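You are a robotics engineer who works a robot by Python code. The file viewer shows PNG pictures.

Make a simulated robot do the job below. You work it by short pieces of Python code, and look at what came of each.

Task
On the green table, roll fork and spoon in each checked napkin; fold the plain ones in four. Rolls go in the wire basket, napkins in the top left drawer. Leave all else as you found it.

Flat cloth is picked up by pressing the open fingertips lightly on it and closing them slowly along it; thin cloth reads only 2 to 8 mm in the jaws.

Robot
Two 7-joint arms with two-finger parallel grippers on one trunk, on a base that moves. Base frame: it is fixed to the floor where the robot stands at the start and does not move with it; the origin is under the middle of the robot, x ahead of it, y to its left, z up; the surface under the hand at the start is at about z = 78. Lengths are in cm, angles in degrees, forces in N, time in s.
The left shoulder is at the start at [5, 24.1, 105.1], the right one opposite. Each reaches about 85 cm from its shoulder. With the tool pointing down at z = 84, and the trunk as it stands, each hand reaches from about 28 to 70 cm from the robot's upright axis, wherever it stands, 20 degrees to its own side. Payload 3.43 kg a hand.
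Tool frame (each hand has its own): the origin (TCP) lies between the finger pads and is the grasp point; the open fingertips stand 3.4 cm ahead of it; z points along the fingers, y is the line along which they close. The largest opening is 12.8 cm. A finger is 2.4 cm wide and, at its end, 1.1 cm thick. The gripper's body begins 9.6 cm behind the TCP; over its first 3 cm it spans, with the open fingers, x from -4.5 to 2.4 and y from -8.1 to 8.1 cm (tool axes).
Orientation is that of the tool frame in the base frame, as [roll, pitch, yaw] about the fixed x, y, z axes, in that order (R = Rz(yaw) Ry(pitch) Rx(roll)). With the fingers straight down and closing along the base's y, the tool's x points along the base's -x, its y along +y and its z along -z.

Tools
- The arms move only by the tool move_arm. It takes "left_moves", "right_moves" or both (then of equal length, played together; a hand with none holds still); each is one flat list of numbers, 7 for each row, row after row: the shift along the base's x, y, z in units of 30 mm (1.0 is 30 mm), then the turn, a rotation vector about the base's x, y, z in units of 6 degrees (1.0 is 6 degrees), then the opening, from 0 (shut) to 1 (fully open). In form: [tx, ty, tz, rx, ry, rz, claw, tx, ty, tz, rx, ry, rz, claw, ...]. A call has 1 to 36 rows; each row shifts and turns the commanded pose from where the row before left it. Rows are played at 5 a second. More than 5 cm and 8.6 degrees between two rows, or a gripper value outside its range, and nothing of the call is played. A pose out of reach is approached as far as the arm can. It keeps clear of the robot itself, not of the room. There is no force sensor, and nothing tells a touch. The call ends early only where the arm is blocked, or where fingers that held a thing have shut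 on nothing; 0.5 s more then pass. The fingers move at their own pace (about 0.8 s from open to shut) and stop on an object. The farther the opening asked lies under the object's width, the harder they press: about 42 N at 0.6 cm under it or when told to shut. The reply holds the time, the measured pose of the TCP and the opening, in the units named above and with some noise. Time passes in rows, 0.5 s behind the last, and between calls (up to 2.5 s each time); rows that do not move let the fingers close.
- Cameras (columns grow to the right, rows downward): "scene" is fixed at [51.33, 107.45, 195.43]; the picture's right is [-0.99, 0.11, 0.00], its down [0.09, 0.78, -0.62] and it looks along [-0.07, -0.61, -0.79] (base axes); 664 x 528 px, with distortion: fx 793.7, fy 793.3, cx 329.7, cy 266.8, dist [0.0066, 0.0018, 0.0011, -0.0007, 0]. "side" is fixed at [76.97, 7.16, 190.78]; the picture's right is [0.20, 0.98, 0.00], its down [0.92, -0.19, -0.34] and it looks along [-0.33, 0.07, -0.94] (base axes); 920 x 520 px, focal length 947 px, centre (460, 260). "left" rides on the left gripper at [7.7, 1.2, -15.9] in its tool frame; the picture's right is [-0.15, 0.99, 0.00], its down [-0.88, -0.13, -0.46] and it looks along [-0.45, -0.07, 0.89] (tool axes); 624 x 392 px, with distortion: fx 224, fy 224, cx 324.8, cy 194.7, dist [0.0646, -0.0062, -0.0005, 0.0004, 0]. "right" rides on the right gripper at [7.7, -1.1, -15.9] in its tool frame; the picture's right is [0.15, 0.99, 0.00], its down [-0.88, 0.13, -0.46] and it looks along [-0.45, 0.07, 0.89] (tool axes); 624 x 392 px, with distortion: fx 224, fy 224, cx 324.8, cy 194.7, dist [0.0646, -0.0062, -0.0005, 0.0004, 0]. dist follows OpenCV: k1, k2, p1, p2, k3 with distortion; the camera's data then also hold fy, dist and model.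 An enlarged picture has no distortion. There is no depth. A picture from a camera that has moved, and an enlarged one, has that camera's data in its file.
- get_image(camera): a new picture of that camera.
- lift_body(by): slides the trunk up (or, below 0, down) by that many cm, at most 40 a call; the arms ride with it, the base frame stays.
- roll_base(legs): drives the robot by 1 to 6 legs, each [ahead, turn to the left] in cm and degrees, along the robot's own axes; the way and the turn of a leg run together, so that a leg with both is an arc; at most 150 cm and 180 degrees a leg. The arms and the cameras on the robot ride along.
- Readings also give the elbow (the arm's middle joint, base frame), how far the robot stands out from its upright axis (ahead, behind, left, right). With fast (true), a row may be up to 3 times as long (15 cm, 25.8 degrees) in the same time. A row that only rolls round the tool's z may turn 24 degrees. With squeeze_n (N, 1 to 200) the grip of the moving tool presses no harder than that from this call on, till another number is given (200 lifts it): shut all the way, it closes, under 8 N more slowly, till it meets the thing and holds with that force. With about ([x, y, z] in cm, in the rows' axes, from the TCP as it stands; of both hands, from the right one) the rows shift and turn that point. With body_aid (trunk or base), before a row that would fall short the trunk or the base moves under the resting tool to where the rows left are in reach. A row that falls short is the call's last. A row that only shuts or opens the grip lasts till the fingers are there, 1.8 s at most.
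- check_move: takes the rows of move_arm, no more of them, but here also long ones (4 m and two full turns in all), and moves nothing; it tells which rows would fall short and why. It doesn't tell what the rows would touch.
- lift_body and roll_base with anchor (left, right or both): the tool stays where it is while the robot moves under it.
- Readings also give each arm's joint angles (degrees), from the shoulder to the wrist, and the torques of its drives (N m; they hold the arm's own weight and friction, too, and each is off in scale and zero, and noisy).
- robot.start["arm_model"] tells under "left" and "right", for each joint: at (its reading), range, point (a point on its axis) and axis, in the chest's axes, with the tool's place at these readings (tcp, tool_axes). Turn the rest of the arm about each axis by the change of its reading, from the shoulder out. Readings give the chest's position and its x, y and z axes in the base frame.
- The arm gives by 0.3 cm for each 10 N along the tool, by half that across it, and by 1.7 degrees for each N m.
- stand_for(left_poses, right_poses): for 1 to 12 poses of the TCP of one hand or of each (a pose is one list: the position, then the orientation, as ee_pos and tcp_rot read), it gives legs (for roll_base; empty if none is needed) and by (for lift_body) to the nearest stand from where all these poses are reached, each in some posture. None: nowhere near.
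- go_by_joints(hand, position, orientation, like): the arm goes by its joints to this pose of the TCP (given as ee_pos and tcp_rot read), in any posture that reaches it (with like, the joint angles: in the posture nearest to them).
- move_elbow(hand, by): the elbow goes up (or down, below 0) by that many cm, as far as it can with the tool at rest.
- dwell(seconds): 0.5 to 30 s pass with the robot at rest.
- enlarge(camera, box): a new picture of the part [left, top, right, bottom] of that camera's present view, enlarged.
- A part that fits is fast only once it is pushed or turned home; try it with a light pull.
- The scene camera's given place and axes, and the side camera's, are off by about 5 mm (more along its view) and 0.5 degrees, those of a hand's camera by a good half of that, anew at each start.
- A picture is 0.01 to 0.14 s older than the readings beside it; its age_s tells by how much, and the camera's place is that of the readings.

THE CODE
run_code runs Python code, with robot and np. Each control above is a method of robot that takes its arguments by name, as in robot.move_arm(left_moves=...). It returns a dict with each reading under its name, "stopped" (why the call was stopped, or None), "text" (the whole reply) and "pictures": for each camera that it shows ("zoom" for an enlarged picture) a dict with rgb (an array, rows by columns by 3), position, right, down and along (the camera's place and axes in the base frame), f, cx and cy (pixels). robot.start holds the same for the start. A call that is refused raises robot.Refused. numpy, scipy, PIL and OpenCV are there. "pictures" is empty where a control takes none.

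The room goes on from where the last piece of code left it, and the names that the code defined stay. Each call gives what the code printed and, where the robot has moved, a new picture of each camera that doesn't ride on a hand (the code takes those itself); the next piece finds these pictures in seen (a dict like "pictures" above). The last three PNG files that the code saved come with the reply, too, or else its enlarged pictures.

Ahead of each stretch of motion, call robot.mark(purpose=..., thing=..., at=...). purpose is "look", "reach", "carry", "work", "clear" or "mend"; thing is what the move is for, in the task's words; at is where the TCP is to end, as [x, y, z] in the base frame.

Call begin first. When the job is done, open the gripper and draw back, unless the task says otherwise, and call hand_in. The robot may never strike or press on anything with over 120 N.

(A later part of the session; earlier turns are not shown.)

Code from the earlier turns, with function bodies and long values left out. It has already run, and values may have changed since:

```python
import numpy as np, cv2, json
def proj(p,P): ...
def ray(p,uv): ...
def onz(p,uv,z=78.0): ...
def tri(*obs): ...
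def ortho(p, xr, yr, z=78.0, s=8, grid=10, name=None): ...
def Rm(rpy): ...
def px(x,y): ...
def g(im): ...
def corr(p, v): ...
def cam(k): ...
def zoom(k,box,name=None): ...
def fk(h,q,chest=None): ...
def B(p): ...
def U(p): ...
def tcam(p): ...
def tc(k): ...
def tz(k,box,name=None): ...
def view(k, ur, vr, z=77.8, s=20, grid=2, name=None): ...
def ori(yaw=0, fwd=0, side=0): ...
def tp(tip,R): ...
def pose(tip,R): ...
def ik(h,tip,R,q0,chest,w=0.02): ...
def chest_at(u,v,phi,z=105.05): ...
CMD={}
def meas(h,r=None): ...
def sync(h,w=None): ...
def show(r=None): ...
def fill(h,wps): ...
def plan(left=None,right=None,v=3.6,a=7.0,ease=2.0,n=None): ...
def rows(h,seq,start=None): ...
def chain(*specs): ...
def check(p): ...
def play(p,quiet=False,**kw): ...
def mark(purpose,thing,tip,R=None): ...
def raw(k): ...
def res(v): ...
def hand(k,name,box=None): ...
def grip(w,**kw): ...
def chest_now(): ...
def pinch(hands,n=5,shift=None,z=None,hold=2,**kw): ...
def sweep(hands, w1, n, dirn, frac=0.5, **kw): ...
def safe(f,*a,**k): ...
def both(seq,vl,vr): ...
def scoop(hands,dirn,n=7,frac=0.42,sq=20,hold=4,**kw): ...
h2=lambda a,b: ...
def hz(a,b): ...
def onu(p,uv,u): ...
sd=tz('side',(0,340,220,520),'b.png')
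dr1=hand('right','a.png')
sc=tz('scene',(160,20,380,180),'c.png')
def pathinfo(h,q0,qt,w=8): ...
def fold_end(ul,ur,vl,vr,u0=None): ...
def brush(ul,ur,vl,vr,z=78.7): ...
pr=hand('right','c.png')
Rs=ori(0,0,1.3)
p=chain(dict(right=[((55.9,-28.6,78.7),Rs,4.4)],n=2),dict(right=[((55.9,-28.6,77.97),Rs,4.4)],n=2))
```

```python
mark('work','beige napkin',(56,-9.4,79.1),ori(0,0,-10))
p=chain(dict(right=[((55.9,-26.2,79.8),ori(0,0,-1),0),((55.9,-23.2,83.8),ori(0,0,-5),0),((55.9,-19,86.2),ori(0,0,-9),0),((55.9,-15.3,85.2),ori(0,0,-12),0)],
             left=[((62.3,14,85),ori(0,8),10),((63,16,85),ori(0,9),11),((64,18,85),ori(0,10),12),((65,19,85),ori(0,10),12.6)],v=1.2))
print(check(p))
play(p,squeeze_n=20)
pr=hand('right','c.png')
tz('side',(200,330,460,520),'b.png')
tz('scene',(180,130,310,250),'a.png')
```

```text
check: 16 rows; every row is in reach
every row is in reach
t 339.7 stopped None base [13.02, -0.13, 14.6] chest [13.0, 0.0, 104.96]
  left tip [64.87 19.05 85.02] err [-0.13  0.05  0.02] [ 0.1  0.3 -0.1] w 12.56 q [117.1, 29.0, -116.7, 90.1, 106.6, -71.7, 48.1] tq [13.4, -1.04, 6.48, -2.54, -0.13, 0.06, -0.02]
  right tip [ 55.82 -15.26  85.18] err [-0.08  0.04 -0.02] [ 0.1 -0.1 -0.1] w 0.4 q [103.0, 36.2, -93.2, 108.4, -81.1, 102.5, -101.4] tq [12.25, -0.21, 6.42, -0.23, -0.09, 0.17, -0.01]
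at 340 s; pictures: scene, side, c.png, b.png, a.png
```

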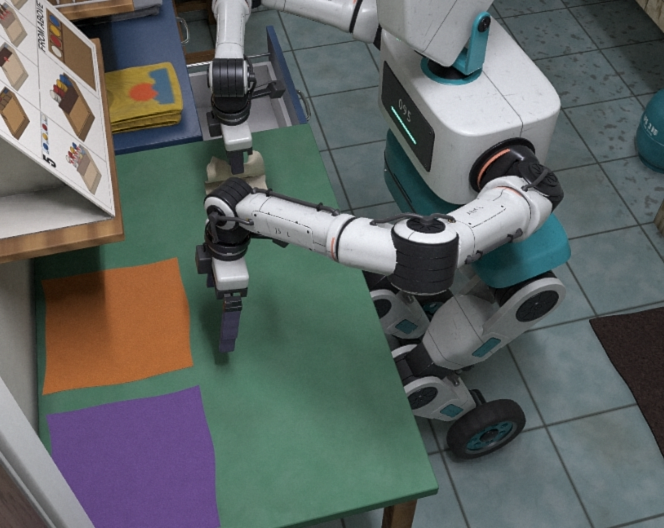

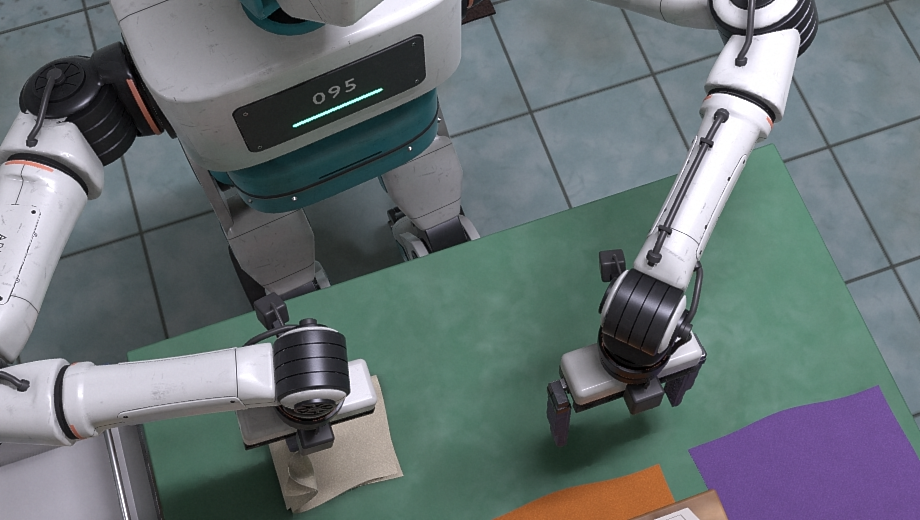

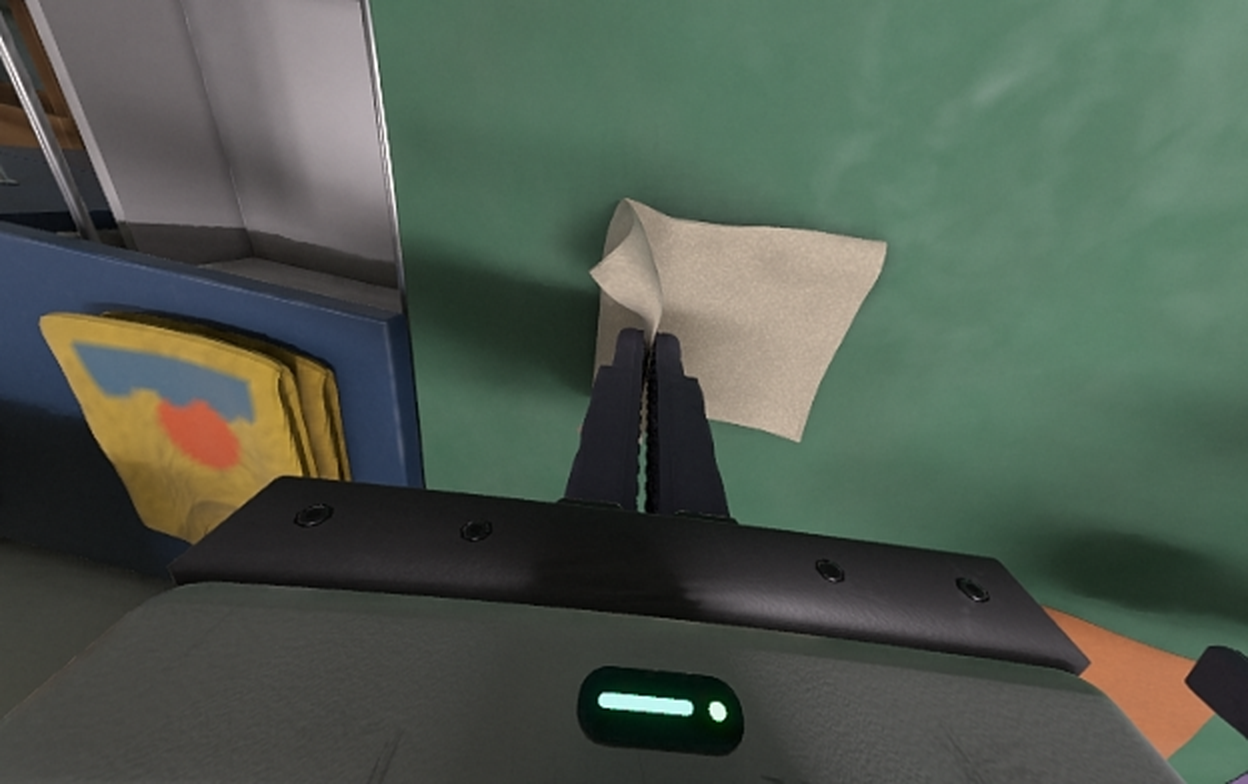

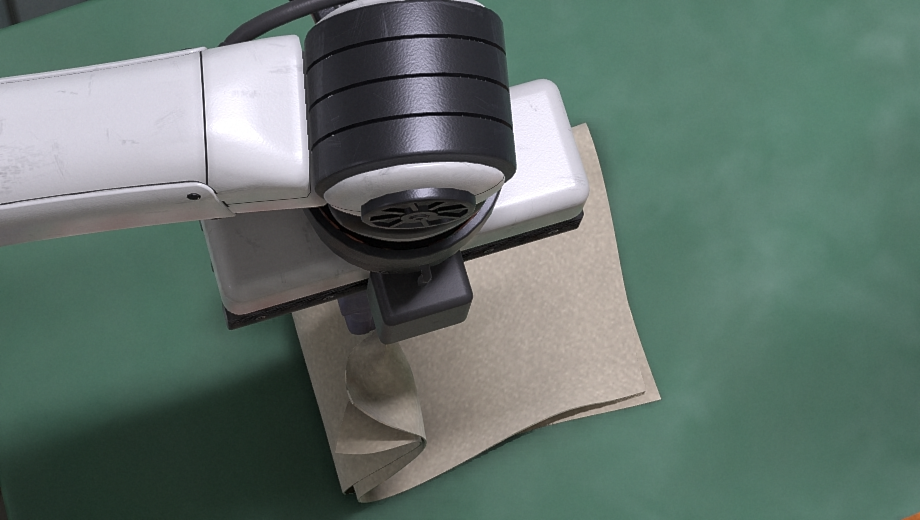

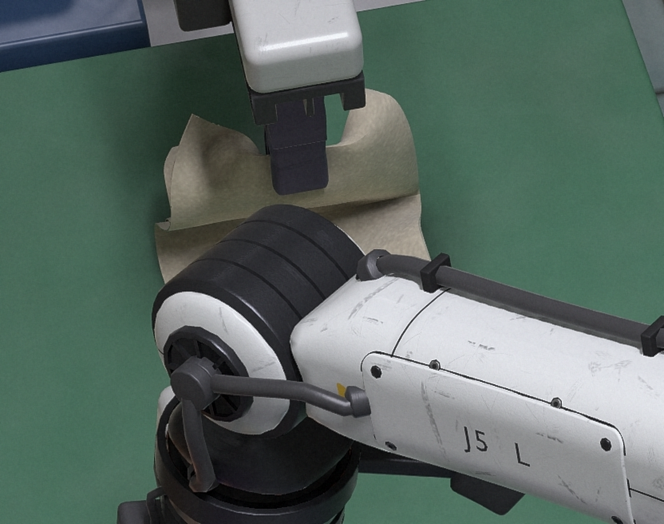

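```python
p=chain(dict(right=[((55.95,-11.9,82.4),ori(0,0,-16),0),((56.0,-9.9,80.2),ori(0,0,-16),0),((56.0,-9.4,79.3),ori(0,0,-14),0)],v=1.1))
print(check(p))
play(p,squeeze_n=20)
pr=hand('right','c.png',box=(230,70,430,250))
tz('side',(240,330,460,520),'b.png')
tz('scene',(180,130,310,250),'a.png')
```

```text
check: 10 rows; every row is in reach
every row is in reach
t 342.4 stopped None base [13.02, -0.13, 14.6] chest [13.0, 0.01, 104.96]
  left tip [64.86 19.03 85.02] err [-0.14  0.03  0.02] [ 0.1  0.3 -0.1] w 12.56 q [117.2, 29.0, -116.7, 90.1, 106.6, -71.7, 48.1] tq [13.56, -0.61, 6.4, -2.39, -0.17, 0.07, -0.04]
  right tip [55.98 -9.35 79.27] err [-0.02  0.05 -0.03] [ 0.  -0.1  0.3] w 0.4 q [99.4, 23.3, -100.2, 101.5, -84.5, 95.9, -96.6] tq [13.26, -0.46, 6.39, -0.5, 0.0, 0.33, -0.04]
at 342 s; pictures: scene, side, c.png, b.png, a.png
```

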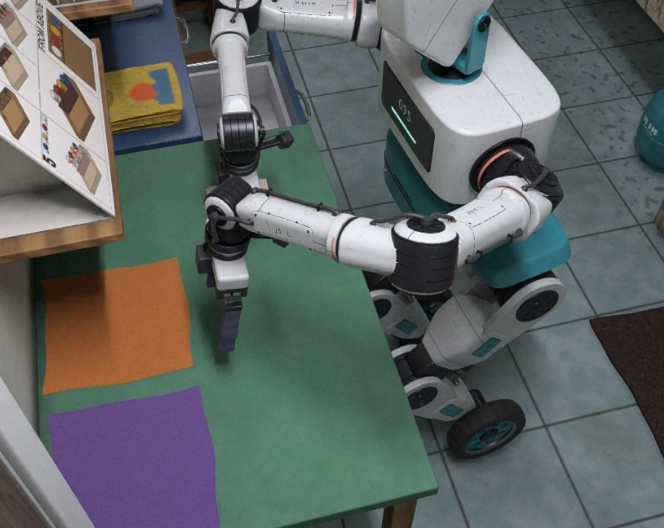

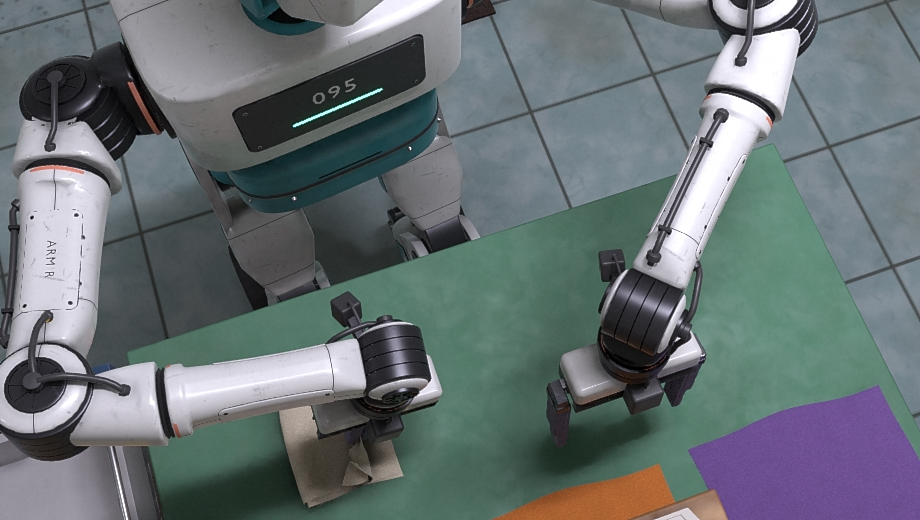

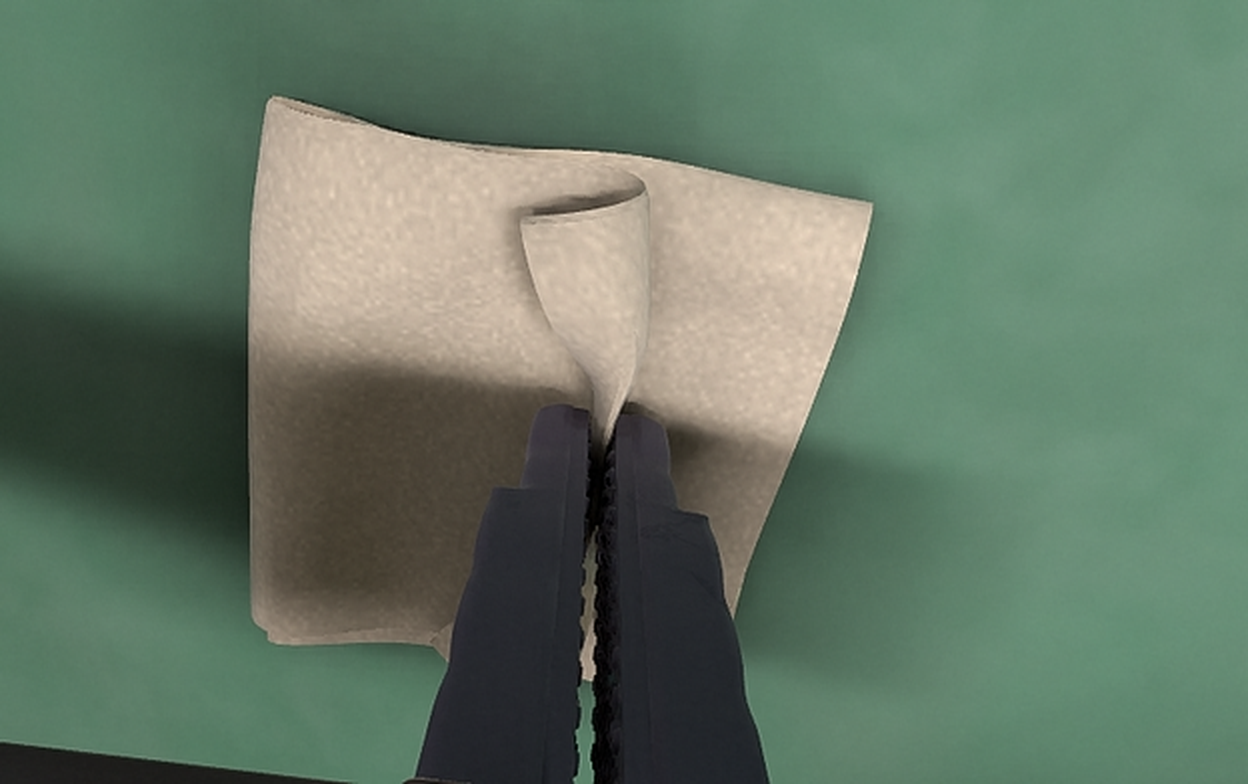

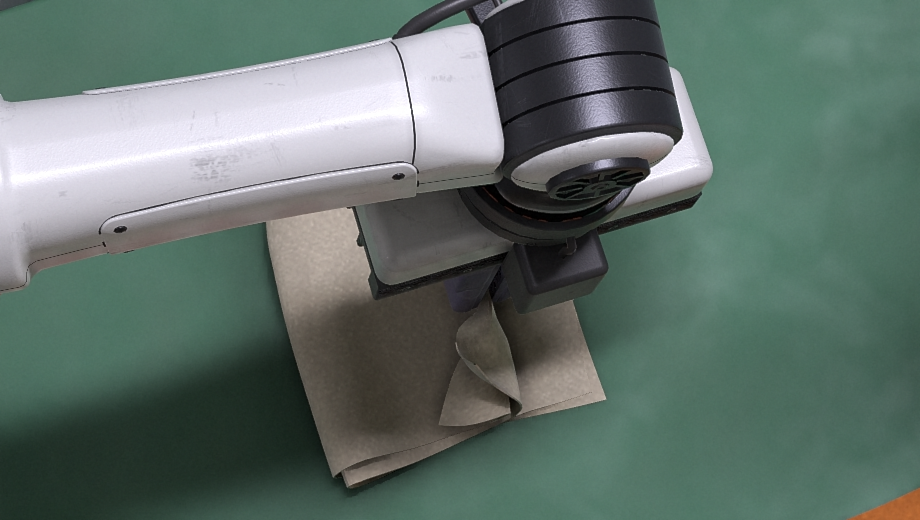

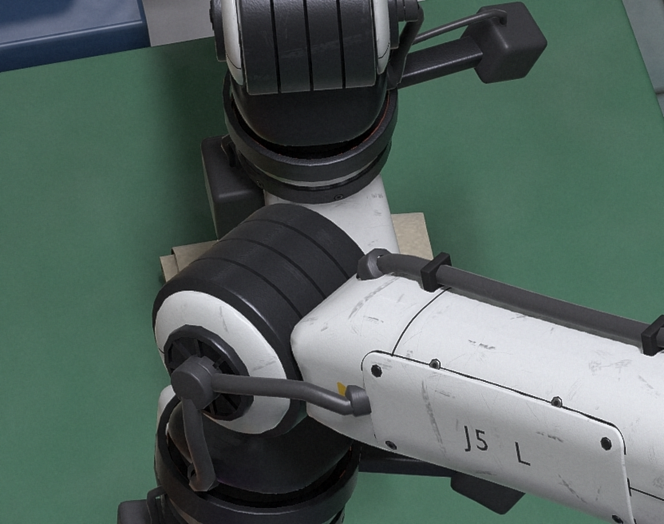

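```python
mark('clear','beige napkin',(56,-4,81),ori(0))
p=chain(dict(right=[((56.0,-9.35,79.1),ori(0,0,-10),2.4)],n=1),
        dict(right=[((56.0,-8.2,78.95),ori(0,0,-6),2.4)],n=4),
        dict(right=[((56.0,-4.0,78.75),ori(0,0,0),2.4)],n=6),
        dict(right=[((56.0,-3.8,81.5),ori(0,0,0),2.4)],n=2))
print(check(p))
play(p)
pr=hand('right','c.png',box=(190,70,390,250))
tz('side',(240,330,460,520),'b.png')
tz('scene',(180,130,310,250),'a.png')
```

```text
check: 13 rows; every row is in reach
every row is in reach
t 345.4 stopped None base [13.02, -0.13, 14.6] chest [13.0, 0.01, 104.96]
  left tip [64.86 19.03 85.01] err [-0.14  0.03  0.01] [ 0.1  0.3 -0.1] w 12.56 q [117.1, 29.0, -116.7, 90.1, 106.6, -71.7, 48.1] tq [13.81, -0.34, 6.52, -2.35, -0.18, 0.0, -0.01]
  right tip [55.95 -3.77 81.44] err [-0.05  0.03 -0.06] [-0.1 -0.2  0.1] w 2.38 q [99.2, 25.4, -94.6, 102.4, -82.3, 87.7, -96.9] tq [13.76, -0.26, 6.82, -0.72, 0.11, 0.11, -0.07]
at 345 s; pictures: scene, side, c.png, b.png, a.png
```

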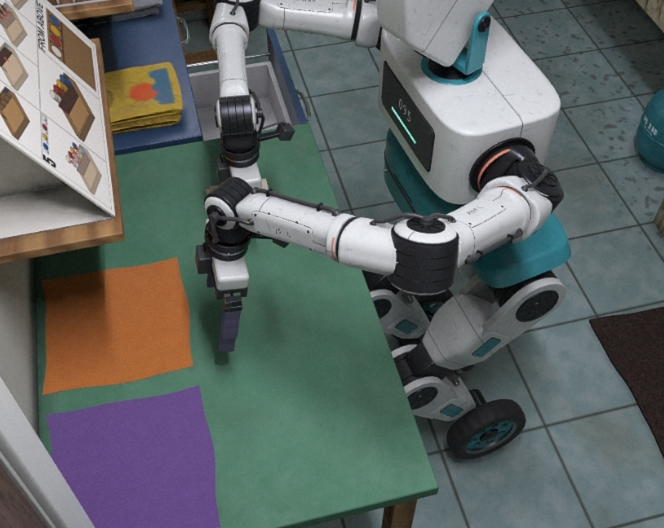

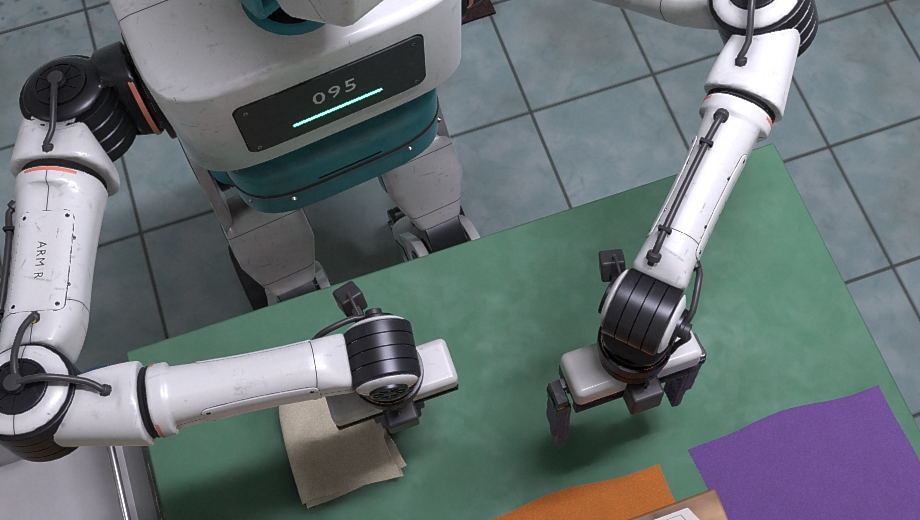

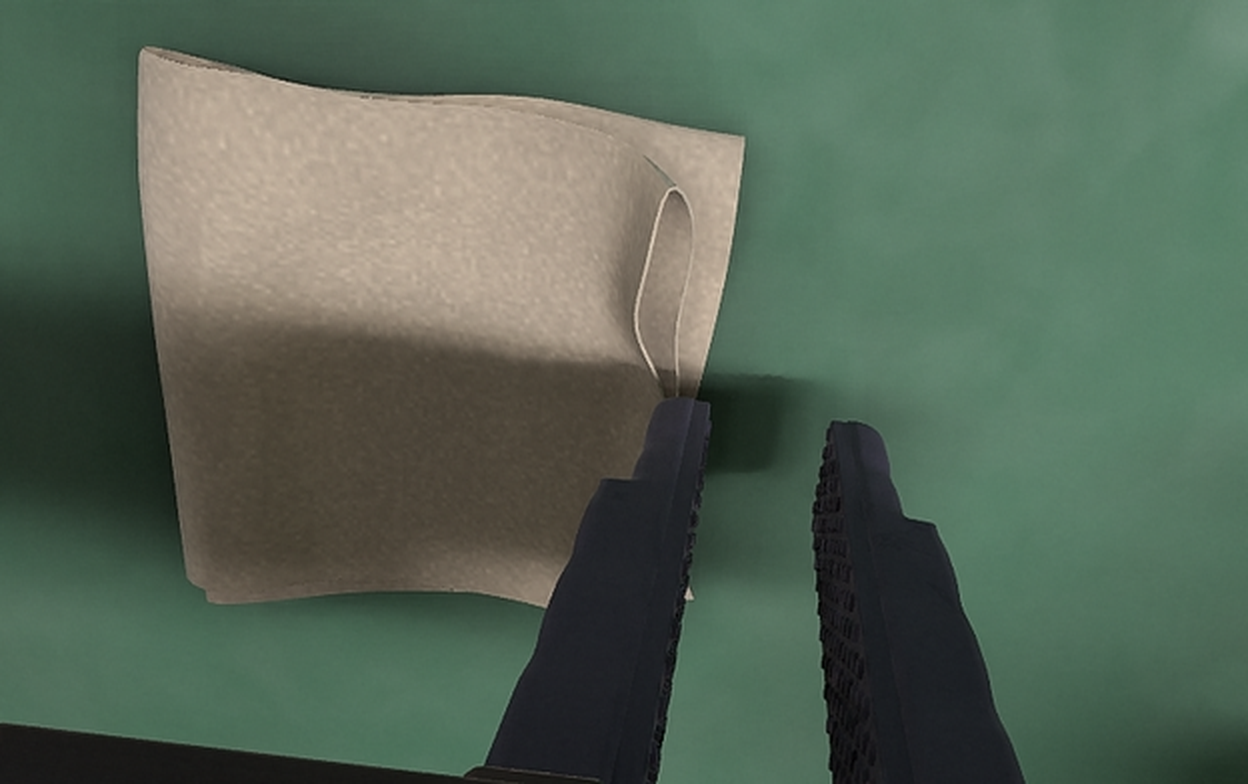

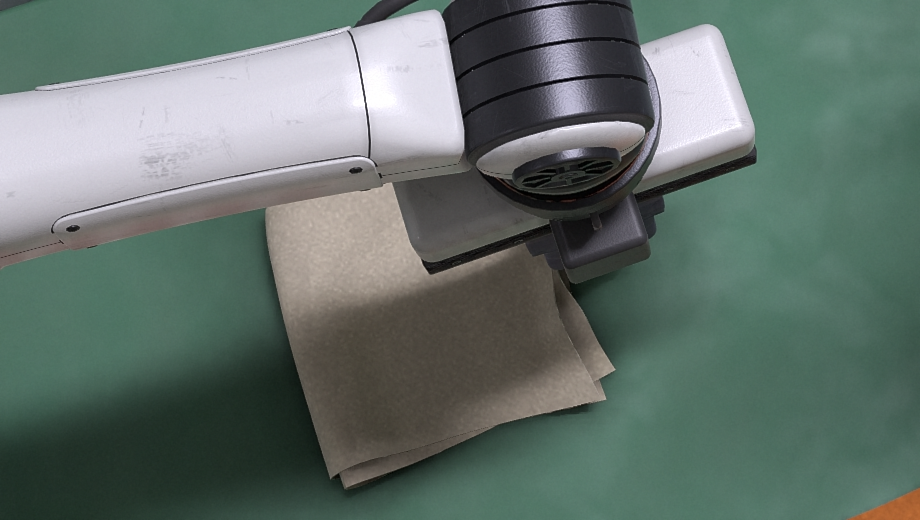

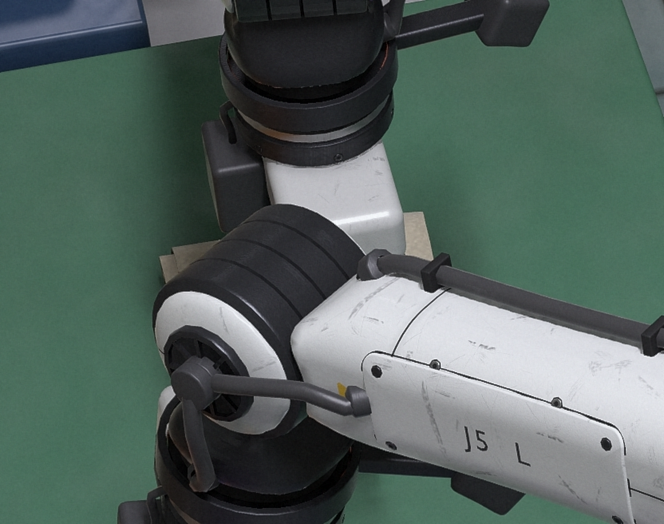

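```python
print('left rail front', tri((sd,(288,158)),(dr1,h2(697,55))))
print('right rail front', tri((sc,(331,124)),(dr1,h2(405,363))))
print('panel top right', tri((sc,(321,38)),(dr1,h2(331,421))))
mark('reach','beige napkin',(56.0,-16.2,78.3),ori(0))
p=chain(dict(right=[((56.0,-7,83),ori(0),3.4),((56.0,-14.5,83),ori(0,0,1.5),4.4),((56.0,-16.2,81.6),ori(0,0,2.5),4.4)],v=2.8))
play(p)
pr=hand('right','c.png')
b=ortho(pr,(46,68),(-24,0),78.6,32,1,'b.png')
p2=tz('scene',(180,130,310,250),'a.png')
```

```text
left rail front (array([ 38.88, -39.73,  69.36]), [0.14, 0.14])
right rail front (array([ 38.89, -71.34,  68.79]), [0.24, 0.24])
panel top right (array([ 38.66, -74.38,  75.32]), [0.19, 0.19])
t 347.4 stopped None base [13.02, -0.13, 14.6] chest [13.0, 0.01, 104.97]
  left tip [64.86 19.03 85.03] err [-0.14  0.03  0.03] [ 0.1  0.3 -0.1] w 12.56 q [117.2, 29.0, -116.7, 90.1, 106.6, -71.7, 48.1] tq [13.82, -1.16, 6.52, -2.58, -0.21, 0.11, 0.0]
  right tip [ 55.91 -16.18  81.52] err [-0.09  0.02 -0.08] [ 0.1 -0.4  0.3] w 4.46 q [98.2, 50.5, -93.1, 115.2, -83.5, 88.1, -108.9] tq [11.96, -1.29, 6.54, -0.35, 0.04, 0.05, 0.04]
at 347 s; pictures: scene, side, c.png, b.png, a.png
```

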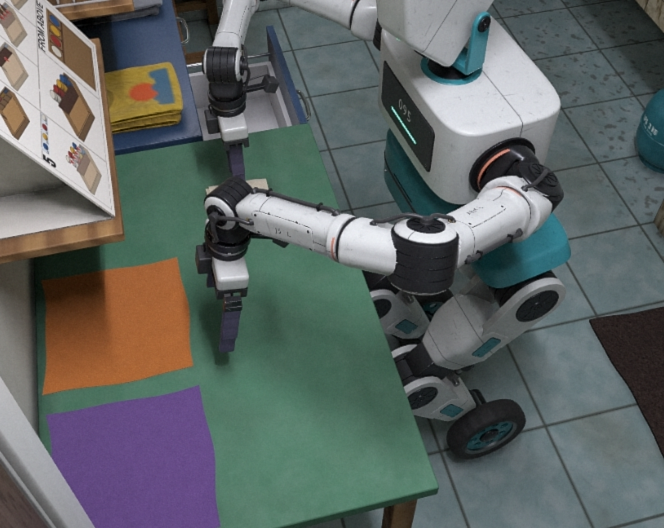

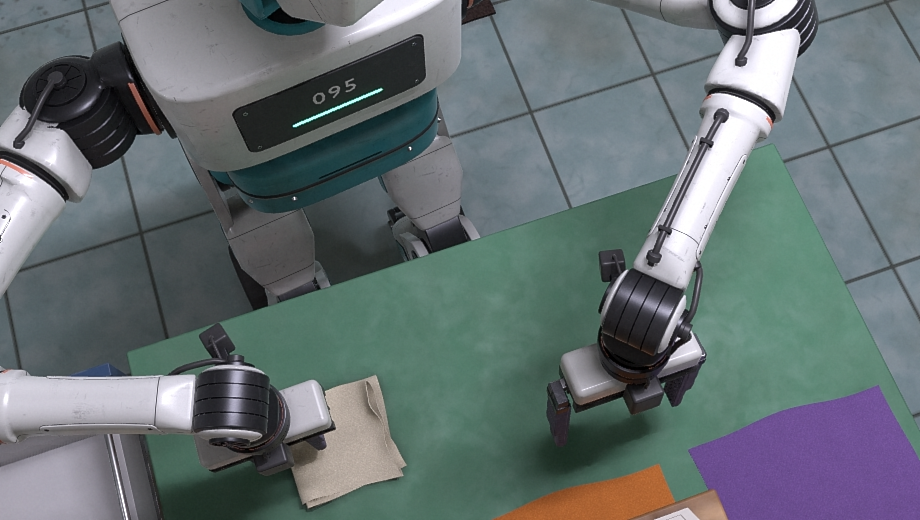

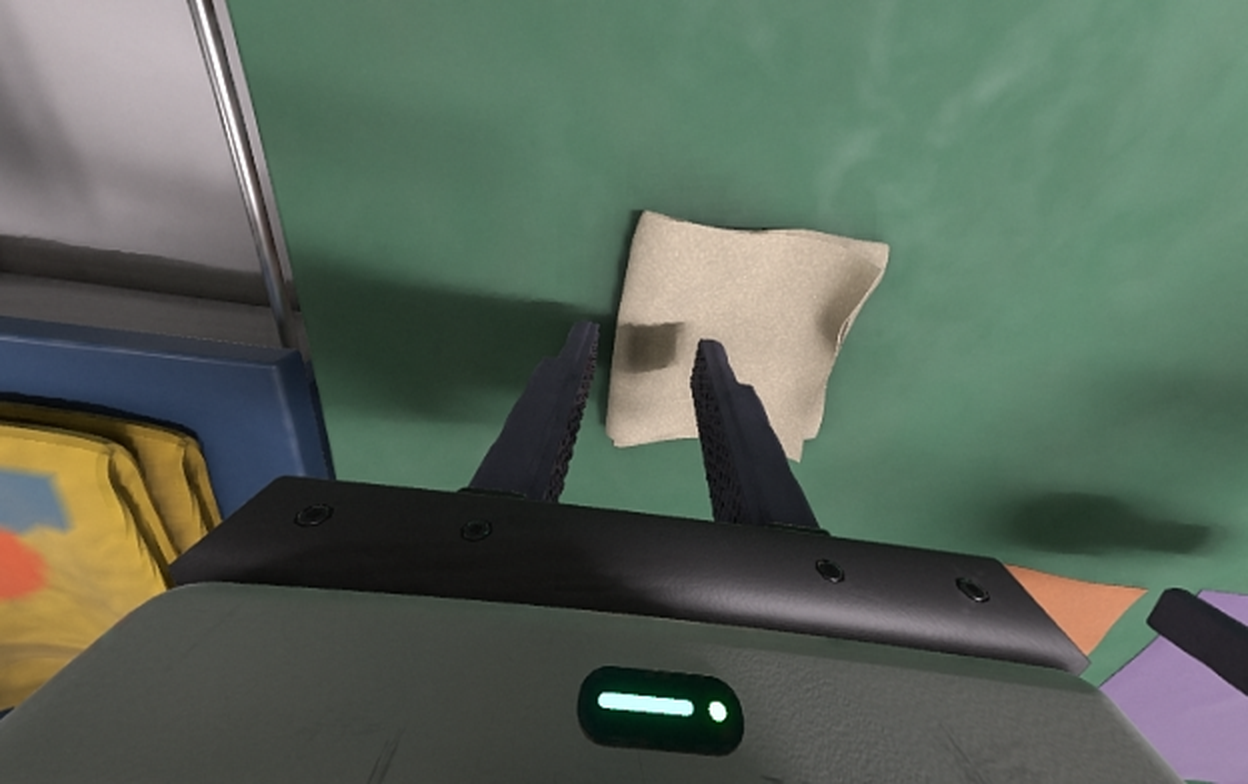

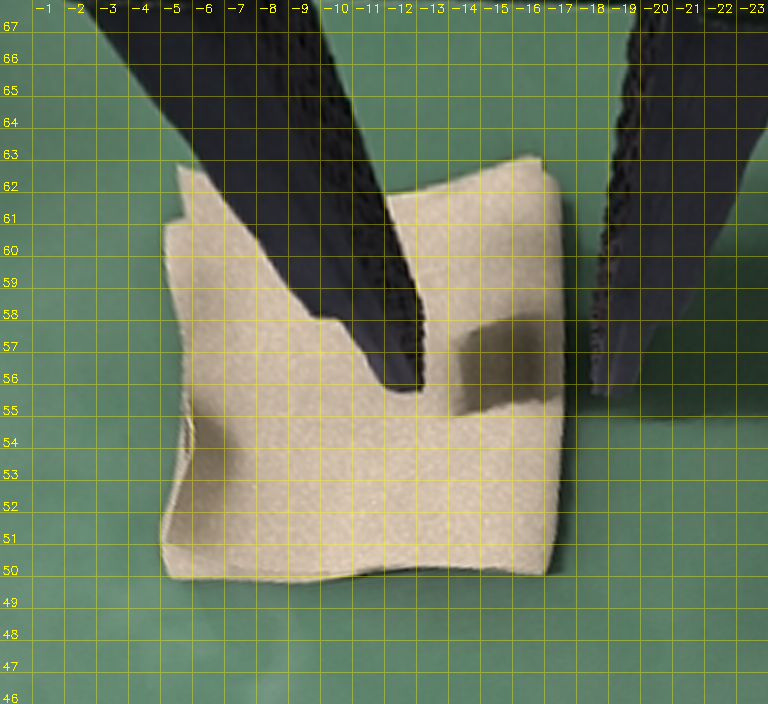

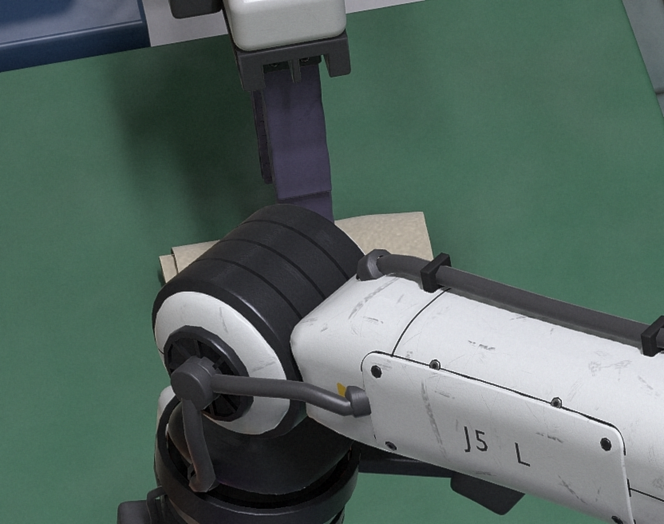

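```python
mark('work','beige napkin',(52.7,-1.8,78.5),ori(0))
p=chain(dict(right=[((53.0,-8.0,82.2),ori(0),4.4)],v=2.8),
        dict(right=[((52.7,-6.3,80.6),ori(0),4.4)],n=2),
        dict(right=[((52.7,-5.6,78.75),ori(0),4.4)],n=2),
        dict(right=[((52.7,-2.6,78.5),ori(0),4.4)],n=4),
        dict(right=[((52.7,-2.4,81.0),ori(0),4.4)],n=2))
print(check(p))
play(p,quiet=True)
mark('reach','beige napkin',(56.0,-15.9,78.3),ori(0))
p=chain(dict(right=[((53.5,-6,82.8),ori(0),4.4),((55.8,-14.0,82.8),ori(0,0,1.5),4.4),((56.0,-15.9,81.3),ori(0,0,2.5),4.4)],v=2.8))
play(p)
pr=hand('right','c.png',box=(280,90,470,250))
b=ortho(hand('right','a.png'),(46,68),(-24,0),78.6,32,1,'b.png')
tz('side',(270,350,430,520),'a.png')
```

```text
check: 16 rows; every row is in reach
every row is in reach
t 353.0 stopped None base [13.02, -0.13, 14.6] chest [13.0, -0.01, 105.04]
  left tip [64.86 19.02 85.03] err [-0.14  0.02  0.03] [ 0.1  0.3 -0.1] w 12.56 q [117.1, 29.0, -116.8, 90.1, 106.5, -71.6, 48.2] tq [13.95, -0.92, 6.34, -2.35, -0.15, 0.06, 0.03]
  right tip [ 55.91 -15.93  81.3 ] err [-0.09 -0.03  0.  ] [ 0.  -0.5 -0. ] w 4.46 q [97.7, 50.0, -93.0, 115.2, -83.9, 88.0, -108.3] tq [11.49, -1.02, 6.41, 0.0, -0.04, 0.02, 0.05]
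at 353 s; pictures: scene, side, c.png, b.png, a.png
```

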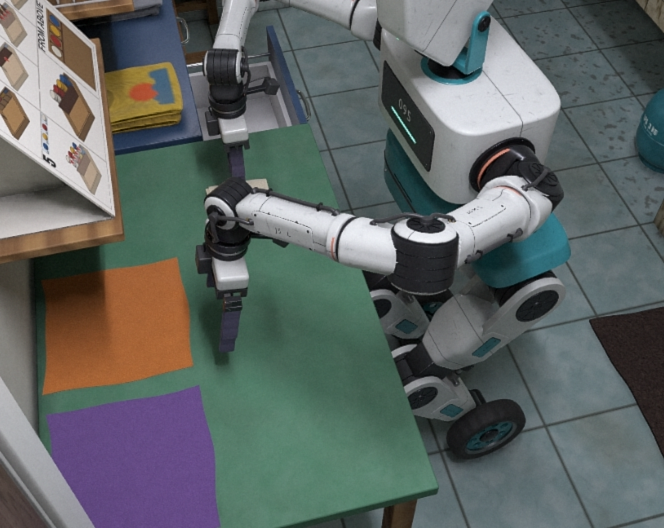

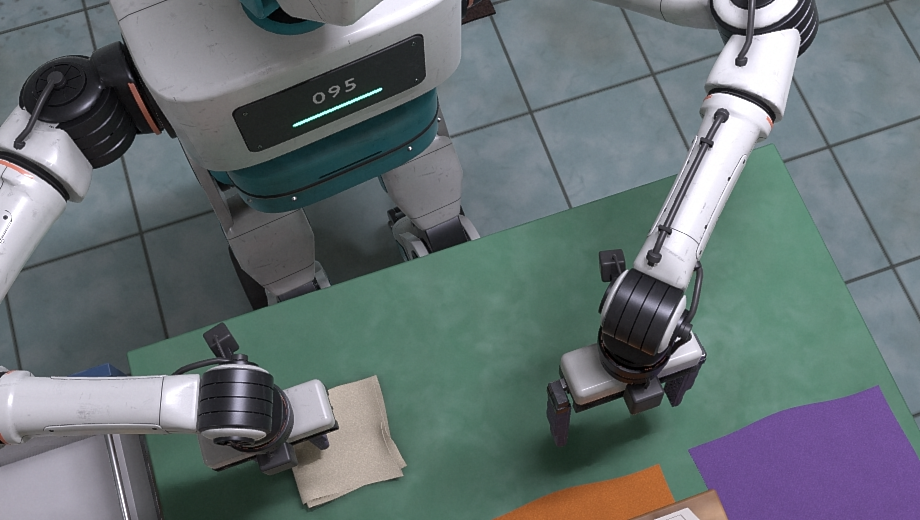

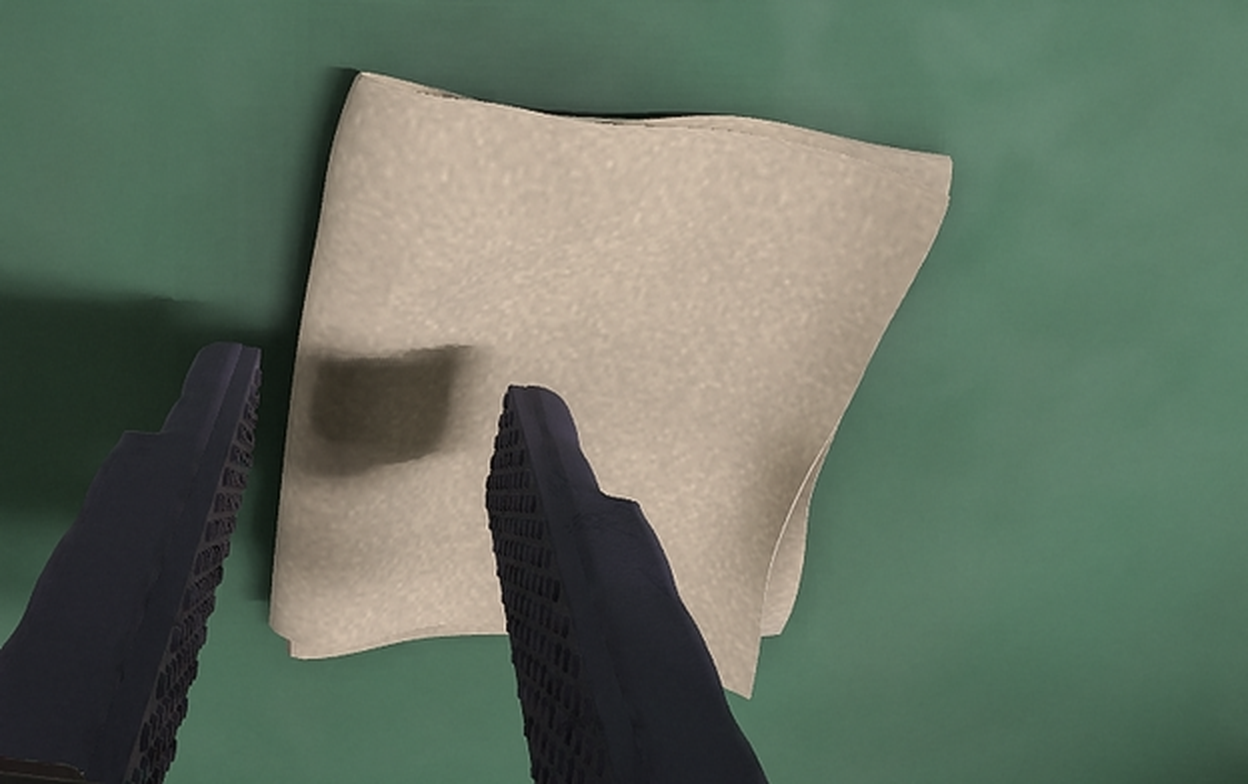

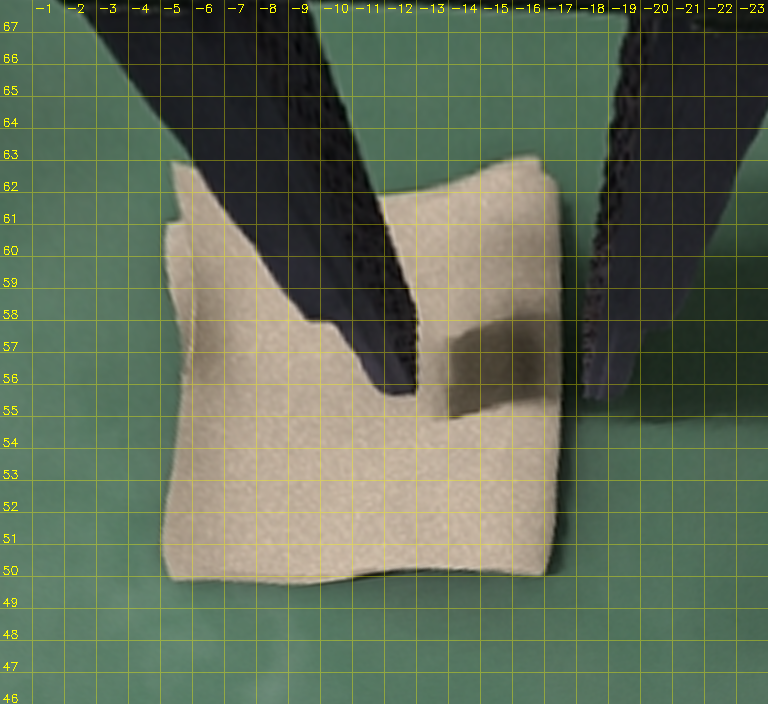

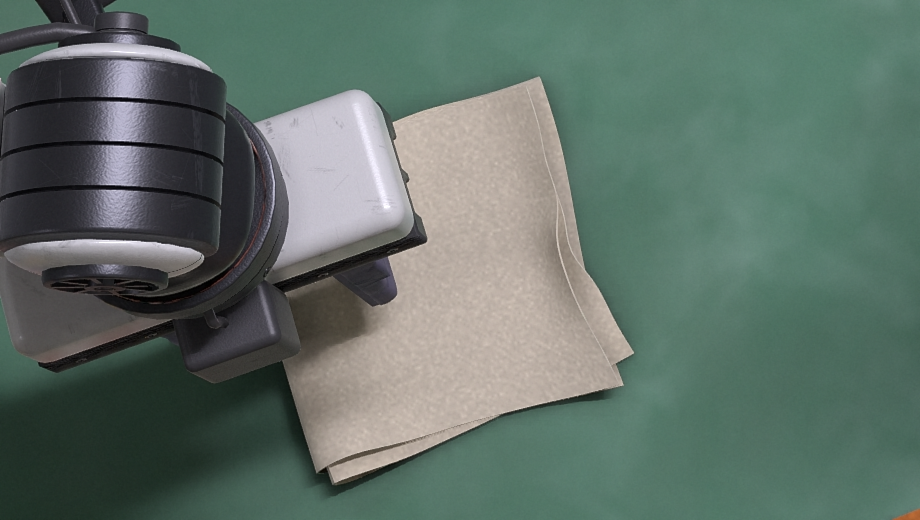

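```python
Rs=ori(0,0,2.5)
p=chain(dict(right=[((56.2,-15.85,78.9),Rs,4.4)],n=2),dict(right=[((56.2,-15.85,78.08),Rs,4.4)],n=2))
play(p)
scoop(['right'],np.array([0,1.,0]),sq=12)
hand('right','c.png',box=(250,70,450,250))
tz('side',(250,350,430,520),'a.png')
```

```text
t 354.1 stopped None base [13.02, -0.13, 14.6] chest [12.98, 0.0, 105.04]
  left tip [64.85 19.03 85.05] err [-0.15  0.03  0.05] [ 0.1  0.3 -0.1] w 12.56 q [117.1, 29.0, -116.8, 90.1, 106.5, -71.6, 48.2] tq [13.49, -0.72, 6.48, -2.43, -0.16, 0.12, -0.03]
  right tip [ 56.16 -15.8   78.17] err [-0.04  0.05  0.09] [-0.1 -0.5 -0. ] w 4.46 q [94.1, 49.6, -94.8, 114.8, -87.9, 85.0, -108.2] tq [10.52, -0.53, 6.07, 0.1, -0.02, -0.22, -0.01]
t 356.6 stopped None base [13.02, -0.13, 14.6] chest [12.99, -0.01, 104.9]
  left tip [64.85 19.03 85.04] err [-0.15  0.03  0.04] [ 0.1  0.3 -0.1] w 12.56 q [117.2, 29.0, -116.7, 90.1, 106.6, -71.8, 48.1] tq [13.73, -0.69, 6.3, -2.47, -0.17, 0.09, 0.0]
  right tip [ 56.23 -14.06  78.25] err [ 0.03 -0.06  0.11] [-0.1 -0.5 -0.2] w 1.51 q [95.5, 46.3, -96.1, 113.7, -87.1, 84.1, -106.0] tq [10.9, -0.97, 5.91, 0.82, 0.38, -0.44, -0.04]
at 357 s; pictures: scene, side, c.png, a.png
```

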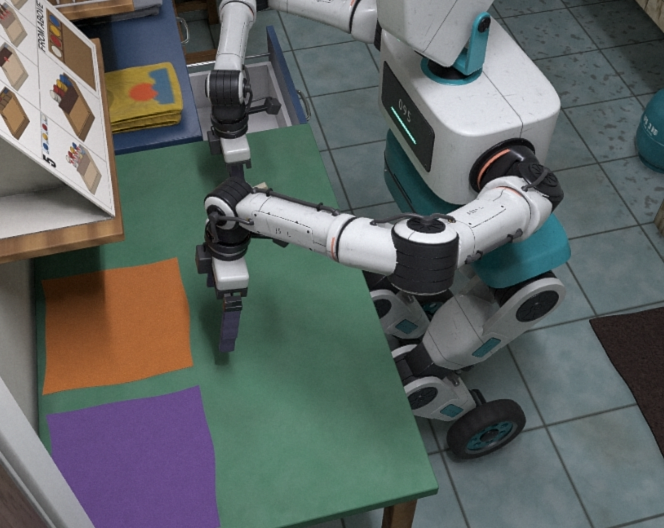

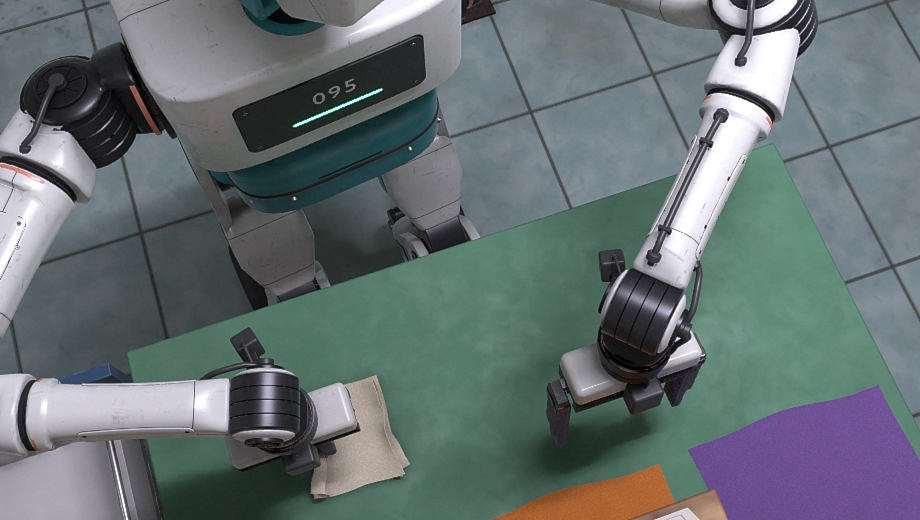

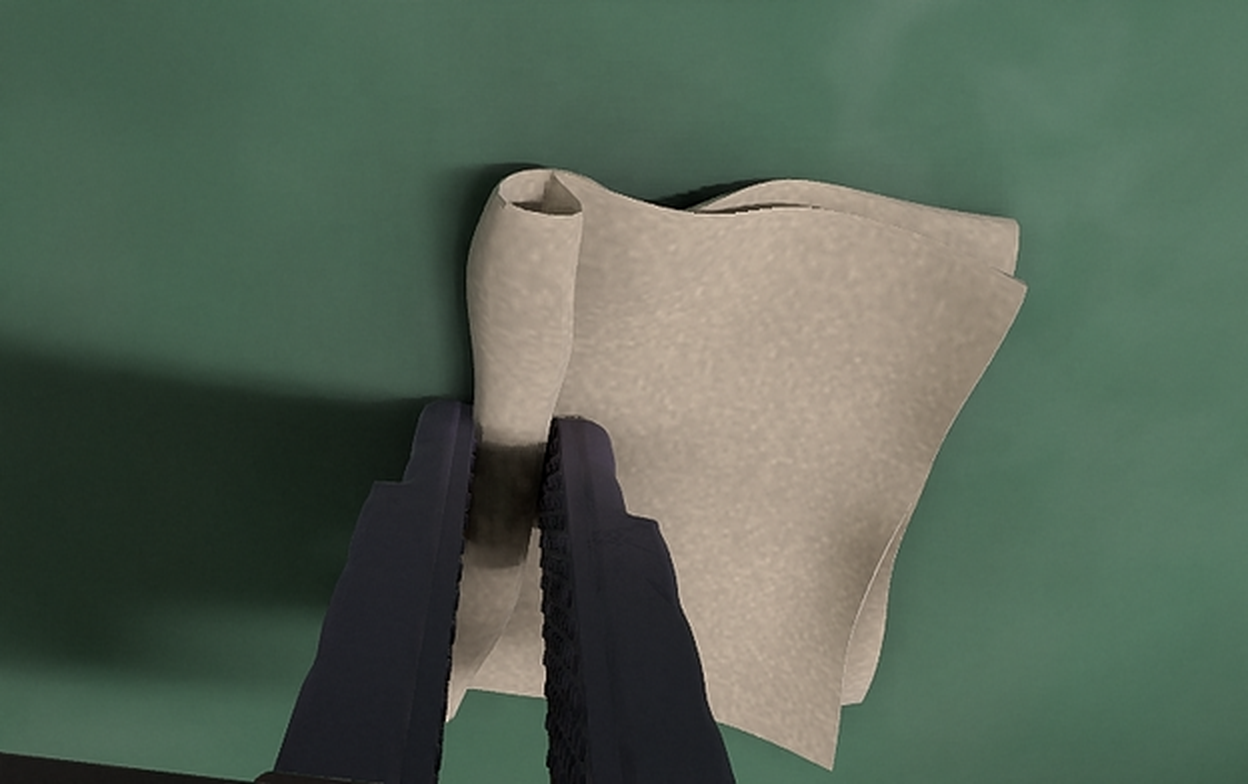

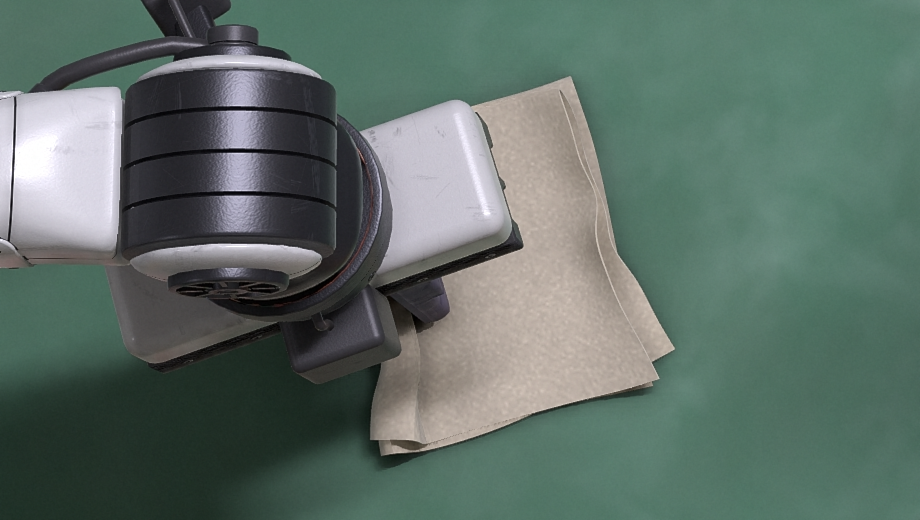

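```python
mark('carry','beige napkin',(52,-51,56.4),ori(0))
p=chain(dict(right=[((56.2,-14.2,79.5),ori(0,0,2),0)],n=2),dict(right=[((55.8,-16,85),ori(0,0,2),0),((55,-21,90),ori(0,0,0),0)],v=1.8))
play(p,squeeze_n=12)
hand('right','c.png',box=(230,70,430,250))
tz('side',(150,330,400,520),'a.png')
tz('scene',(180,100,310,230),'b.png')
```

```text
t 359.6 stopped None base [13.02, -0.13, 14.6] chest [13.0, -0.0, 104.92]
  left tip [64.86 19.03 85.02] err [-0.14  0.03  0.02] [ 0.1  0.3 -0.1] w 12.56 q [117.2, 29.0, -116.7, 90.1, 106.6, -71.8, 48.1] tq [13.75, -1.02, 6.37, -2.4, -0.17, 0.08, -0.01]
  right tip [ 54.97 -21.04  90.04] err [-0.03 -0.04  0.04] [-0.1 -0.2 -0. ] w 1.33 q [108.3, 55.5, -88.7, 114.1, -73.9, 100.6, -113.1] tq [11.0, -1.6, 6.32, -0.96, 0.07, 0.1, -0.04]
at 360 s; pictures: scene, side, c.png, a.png, b.png
```

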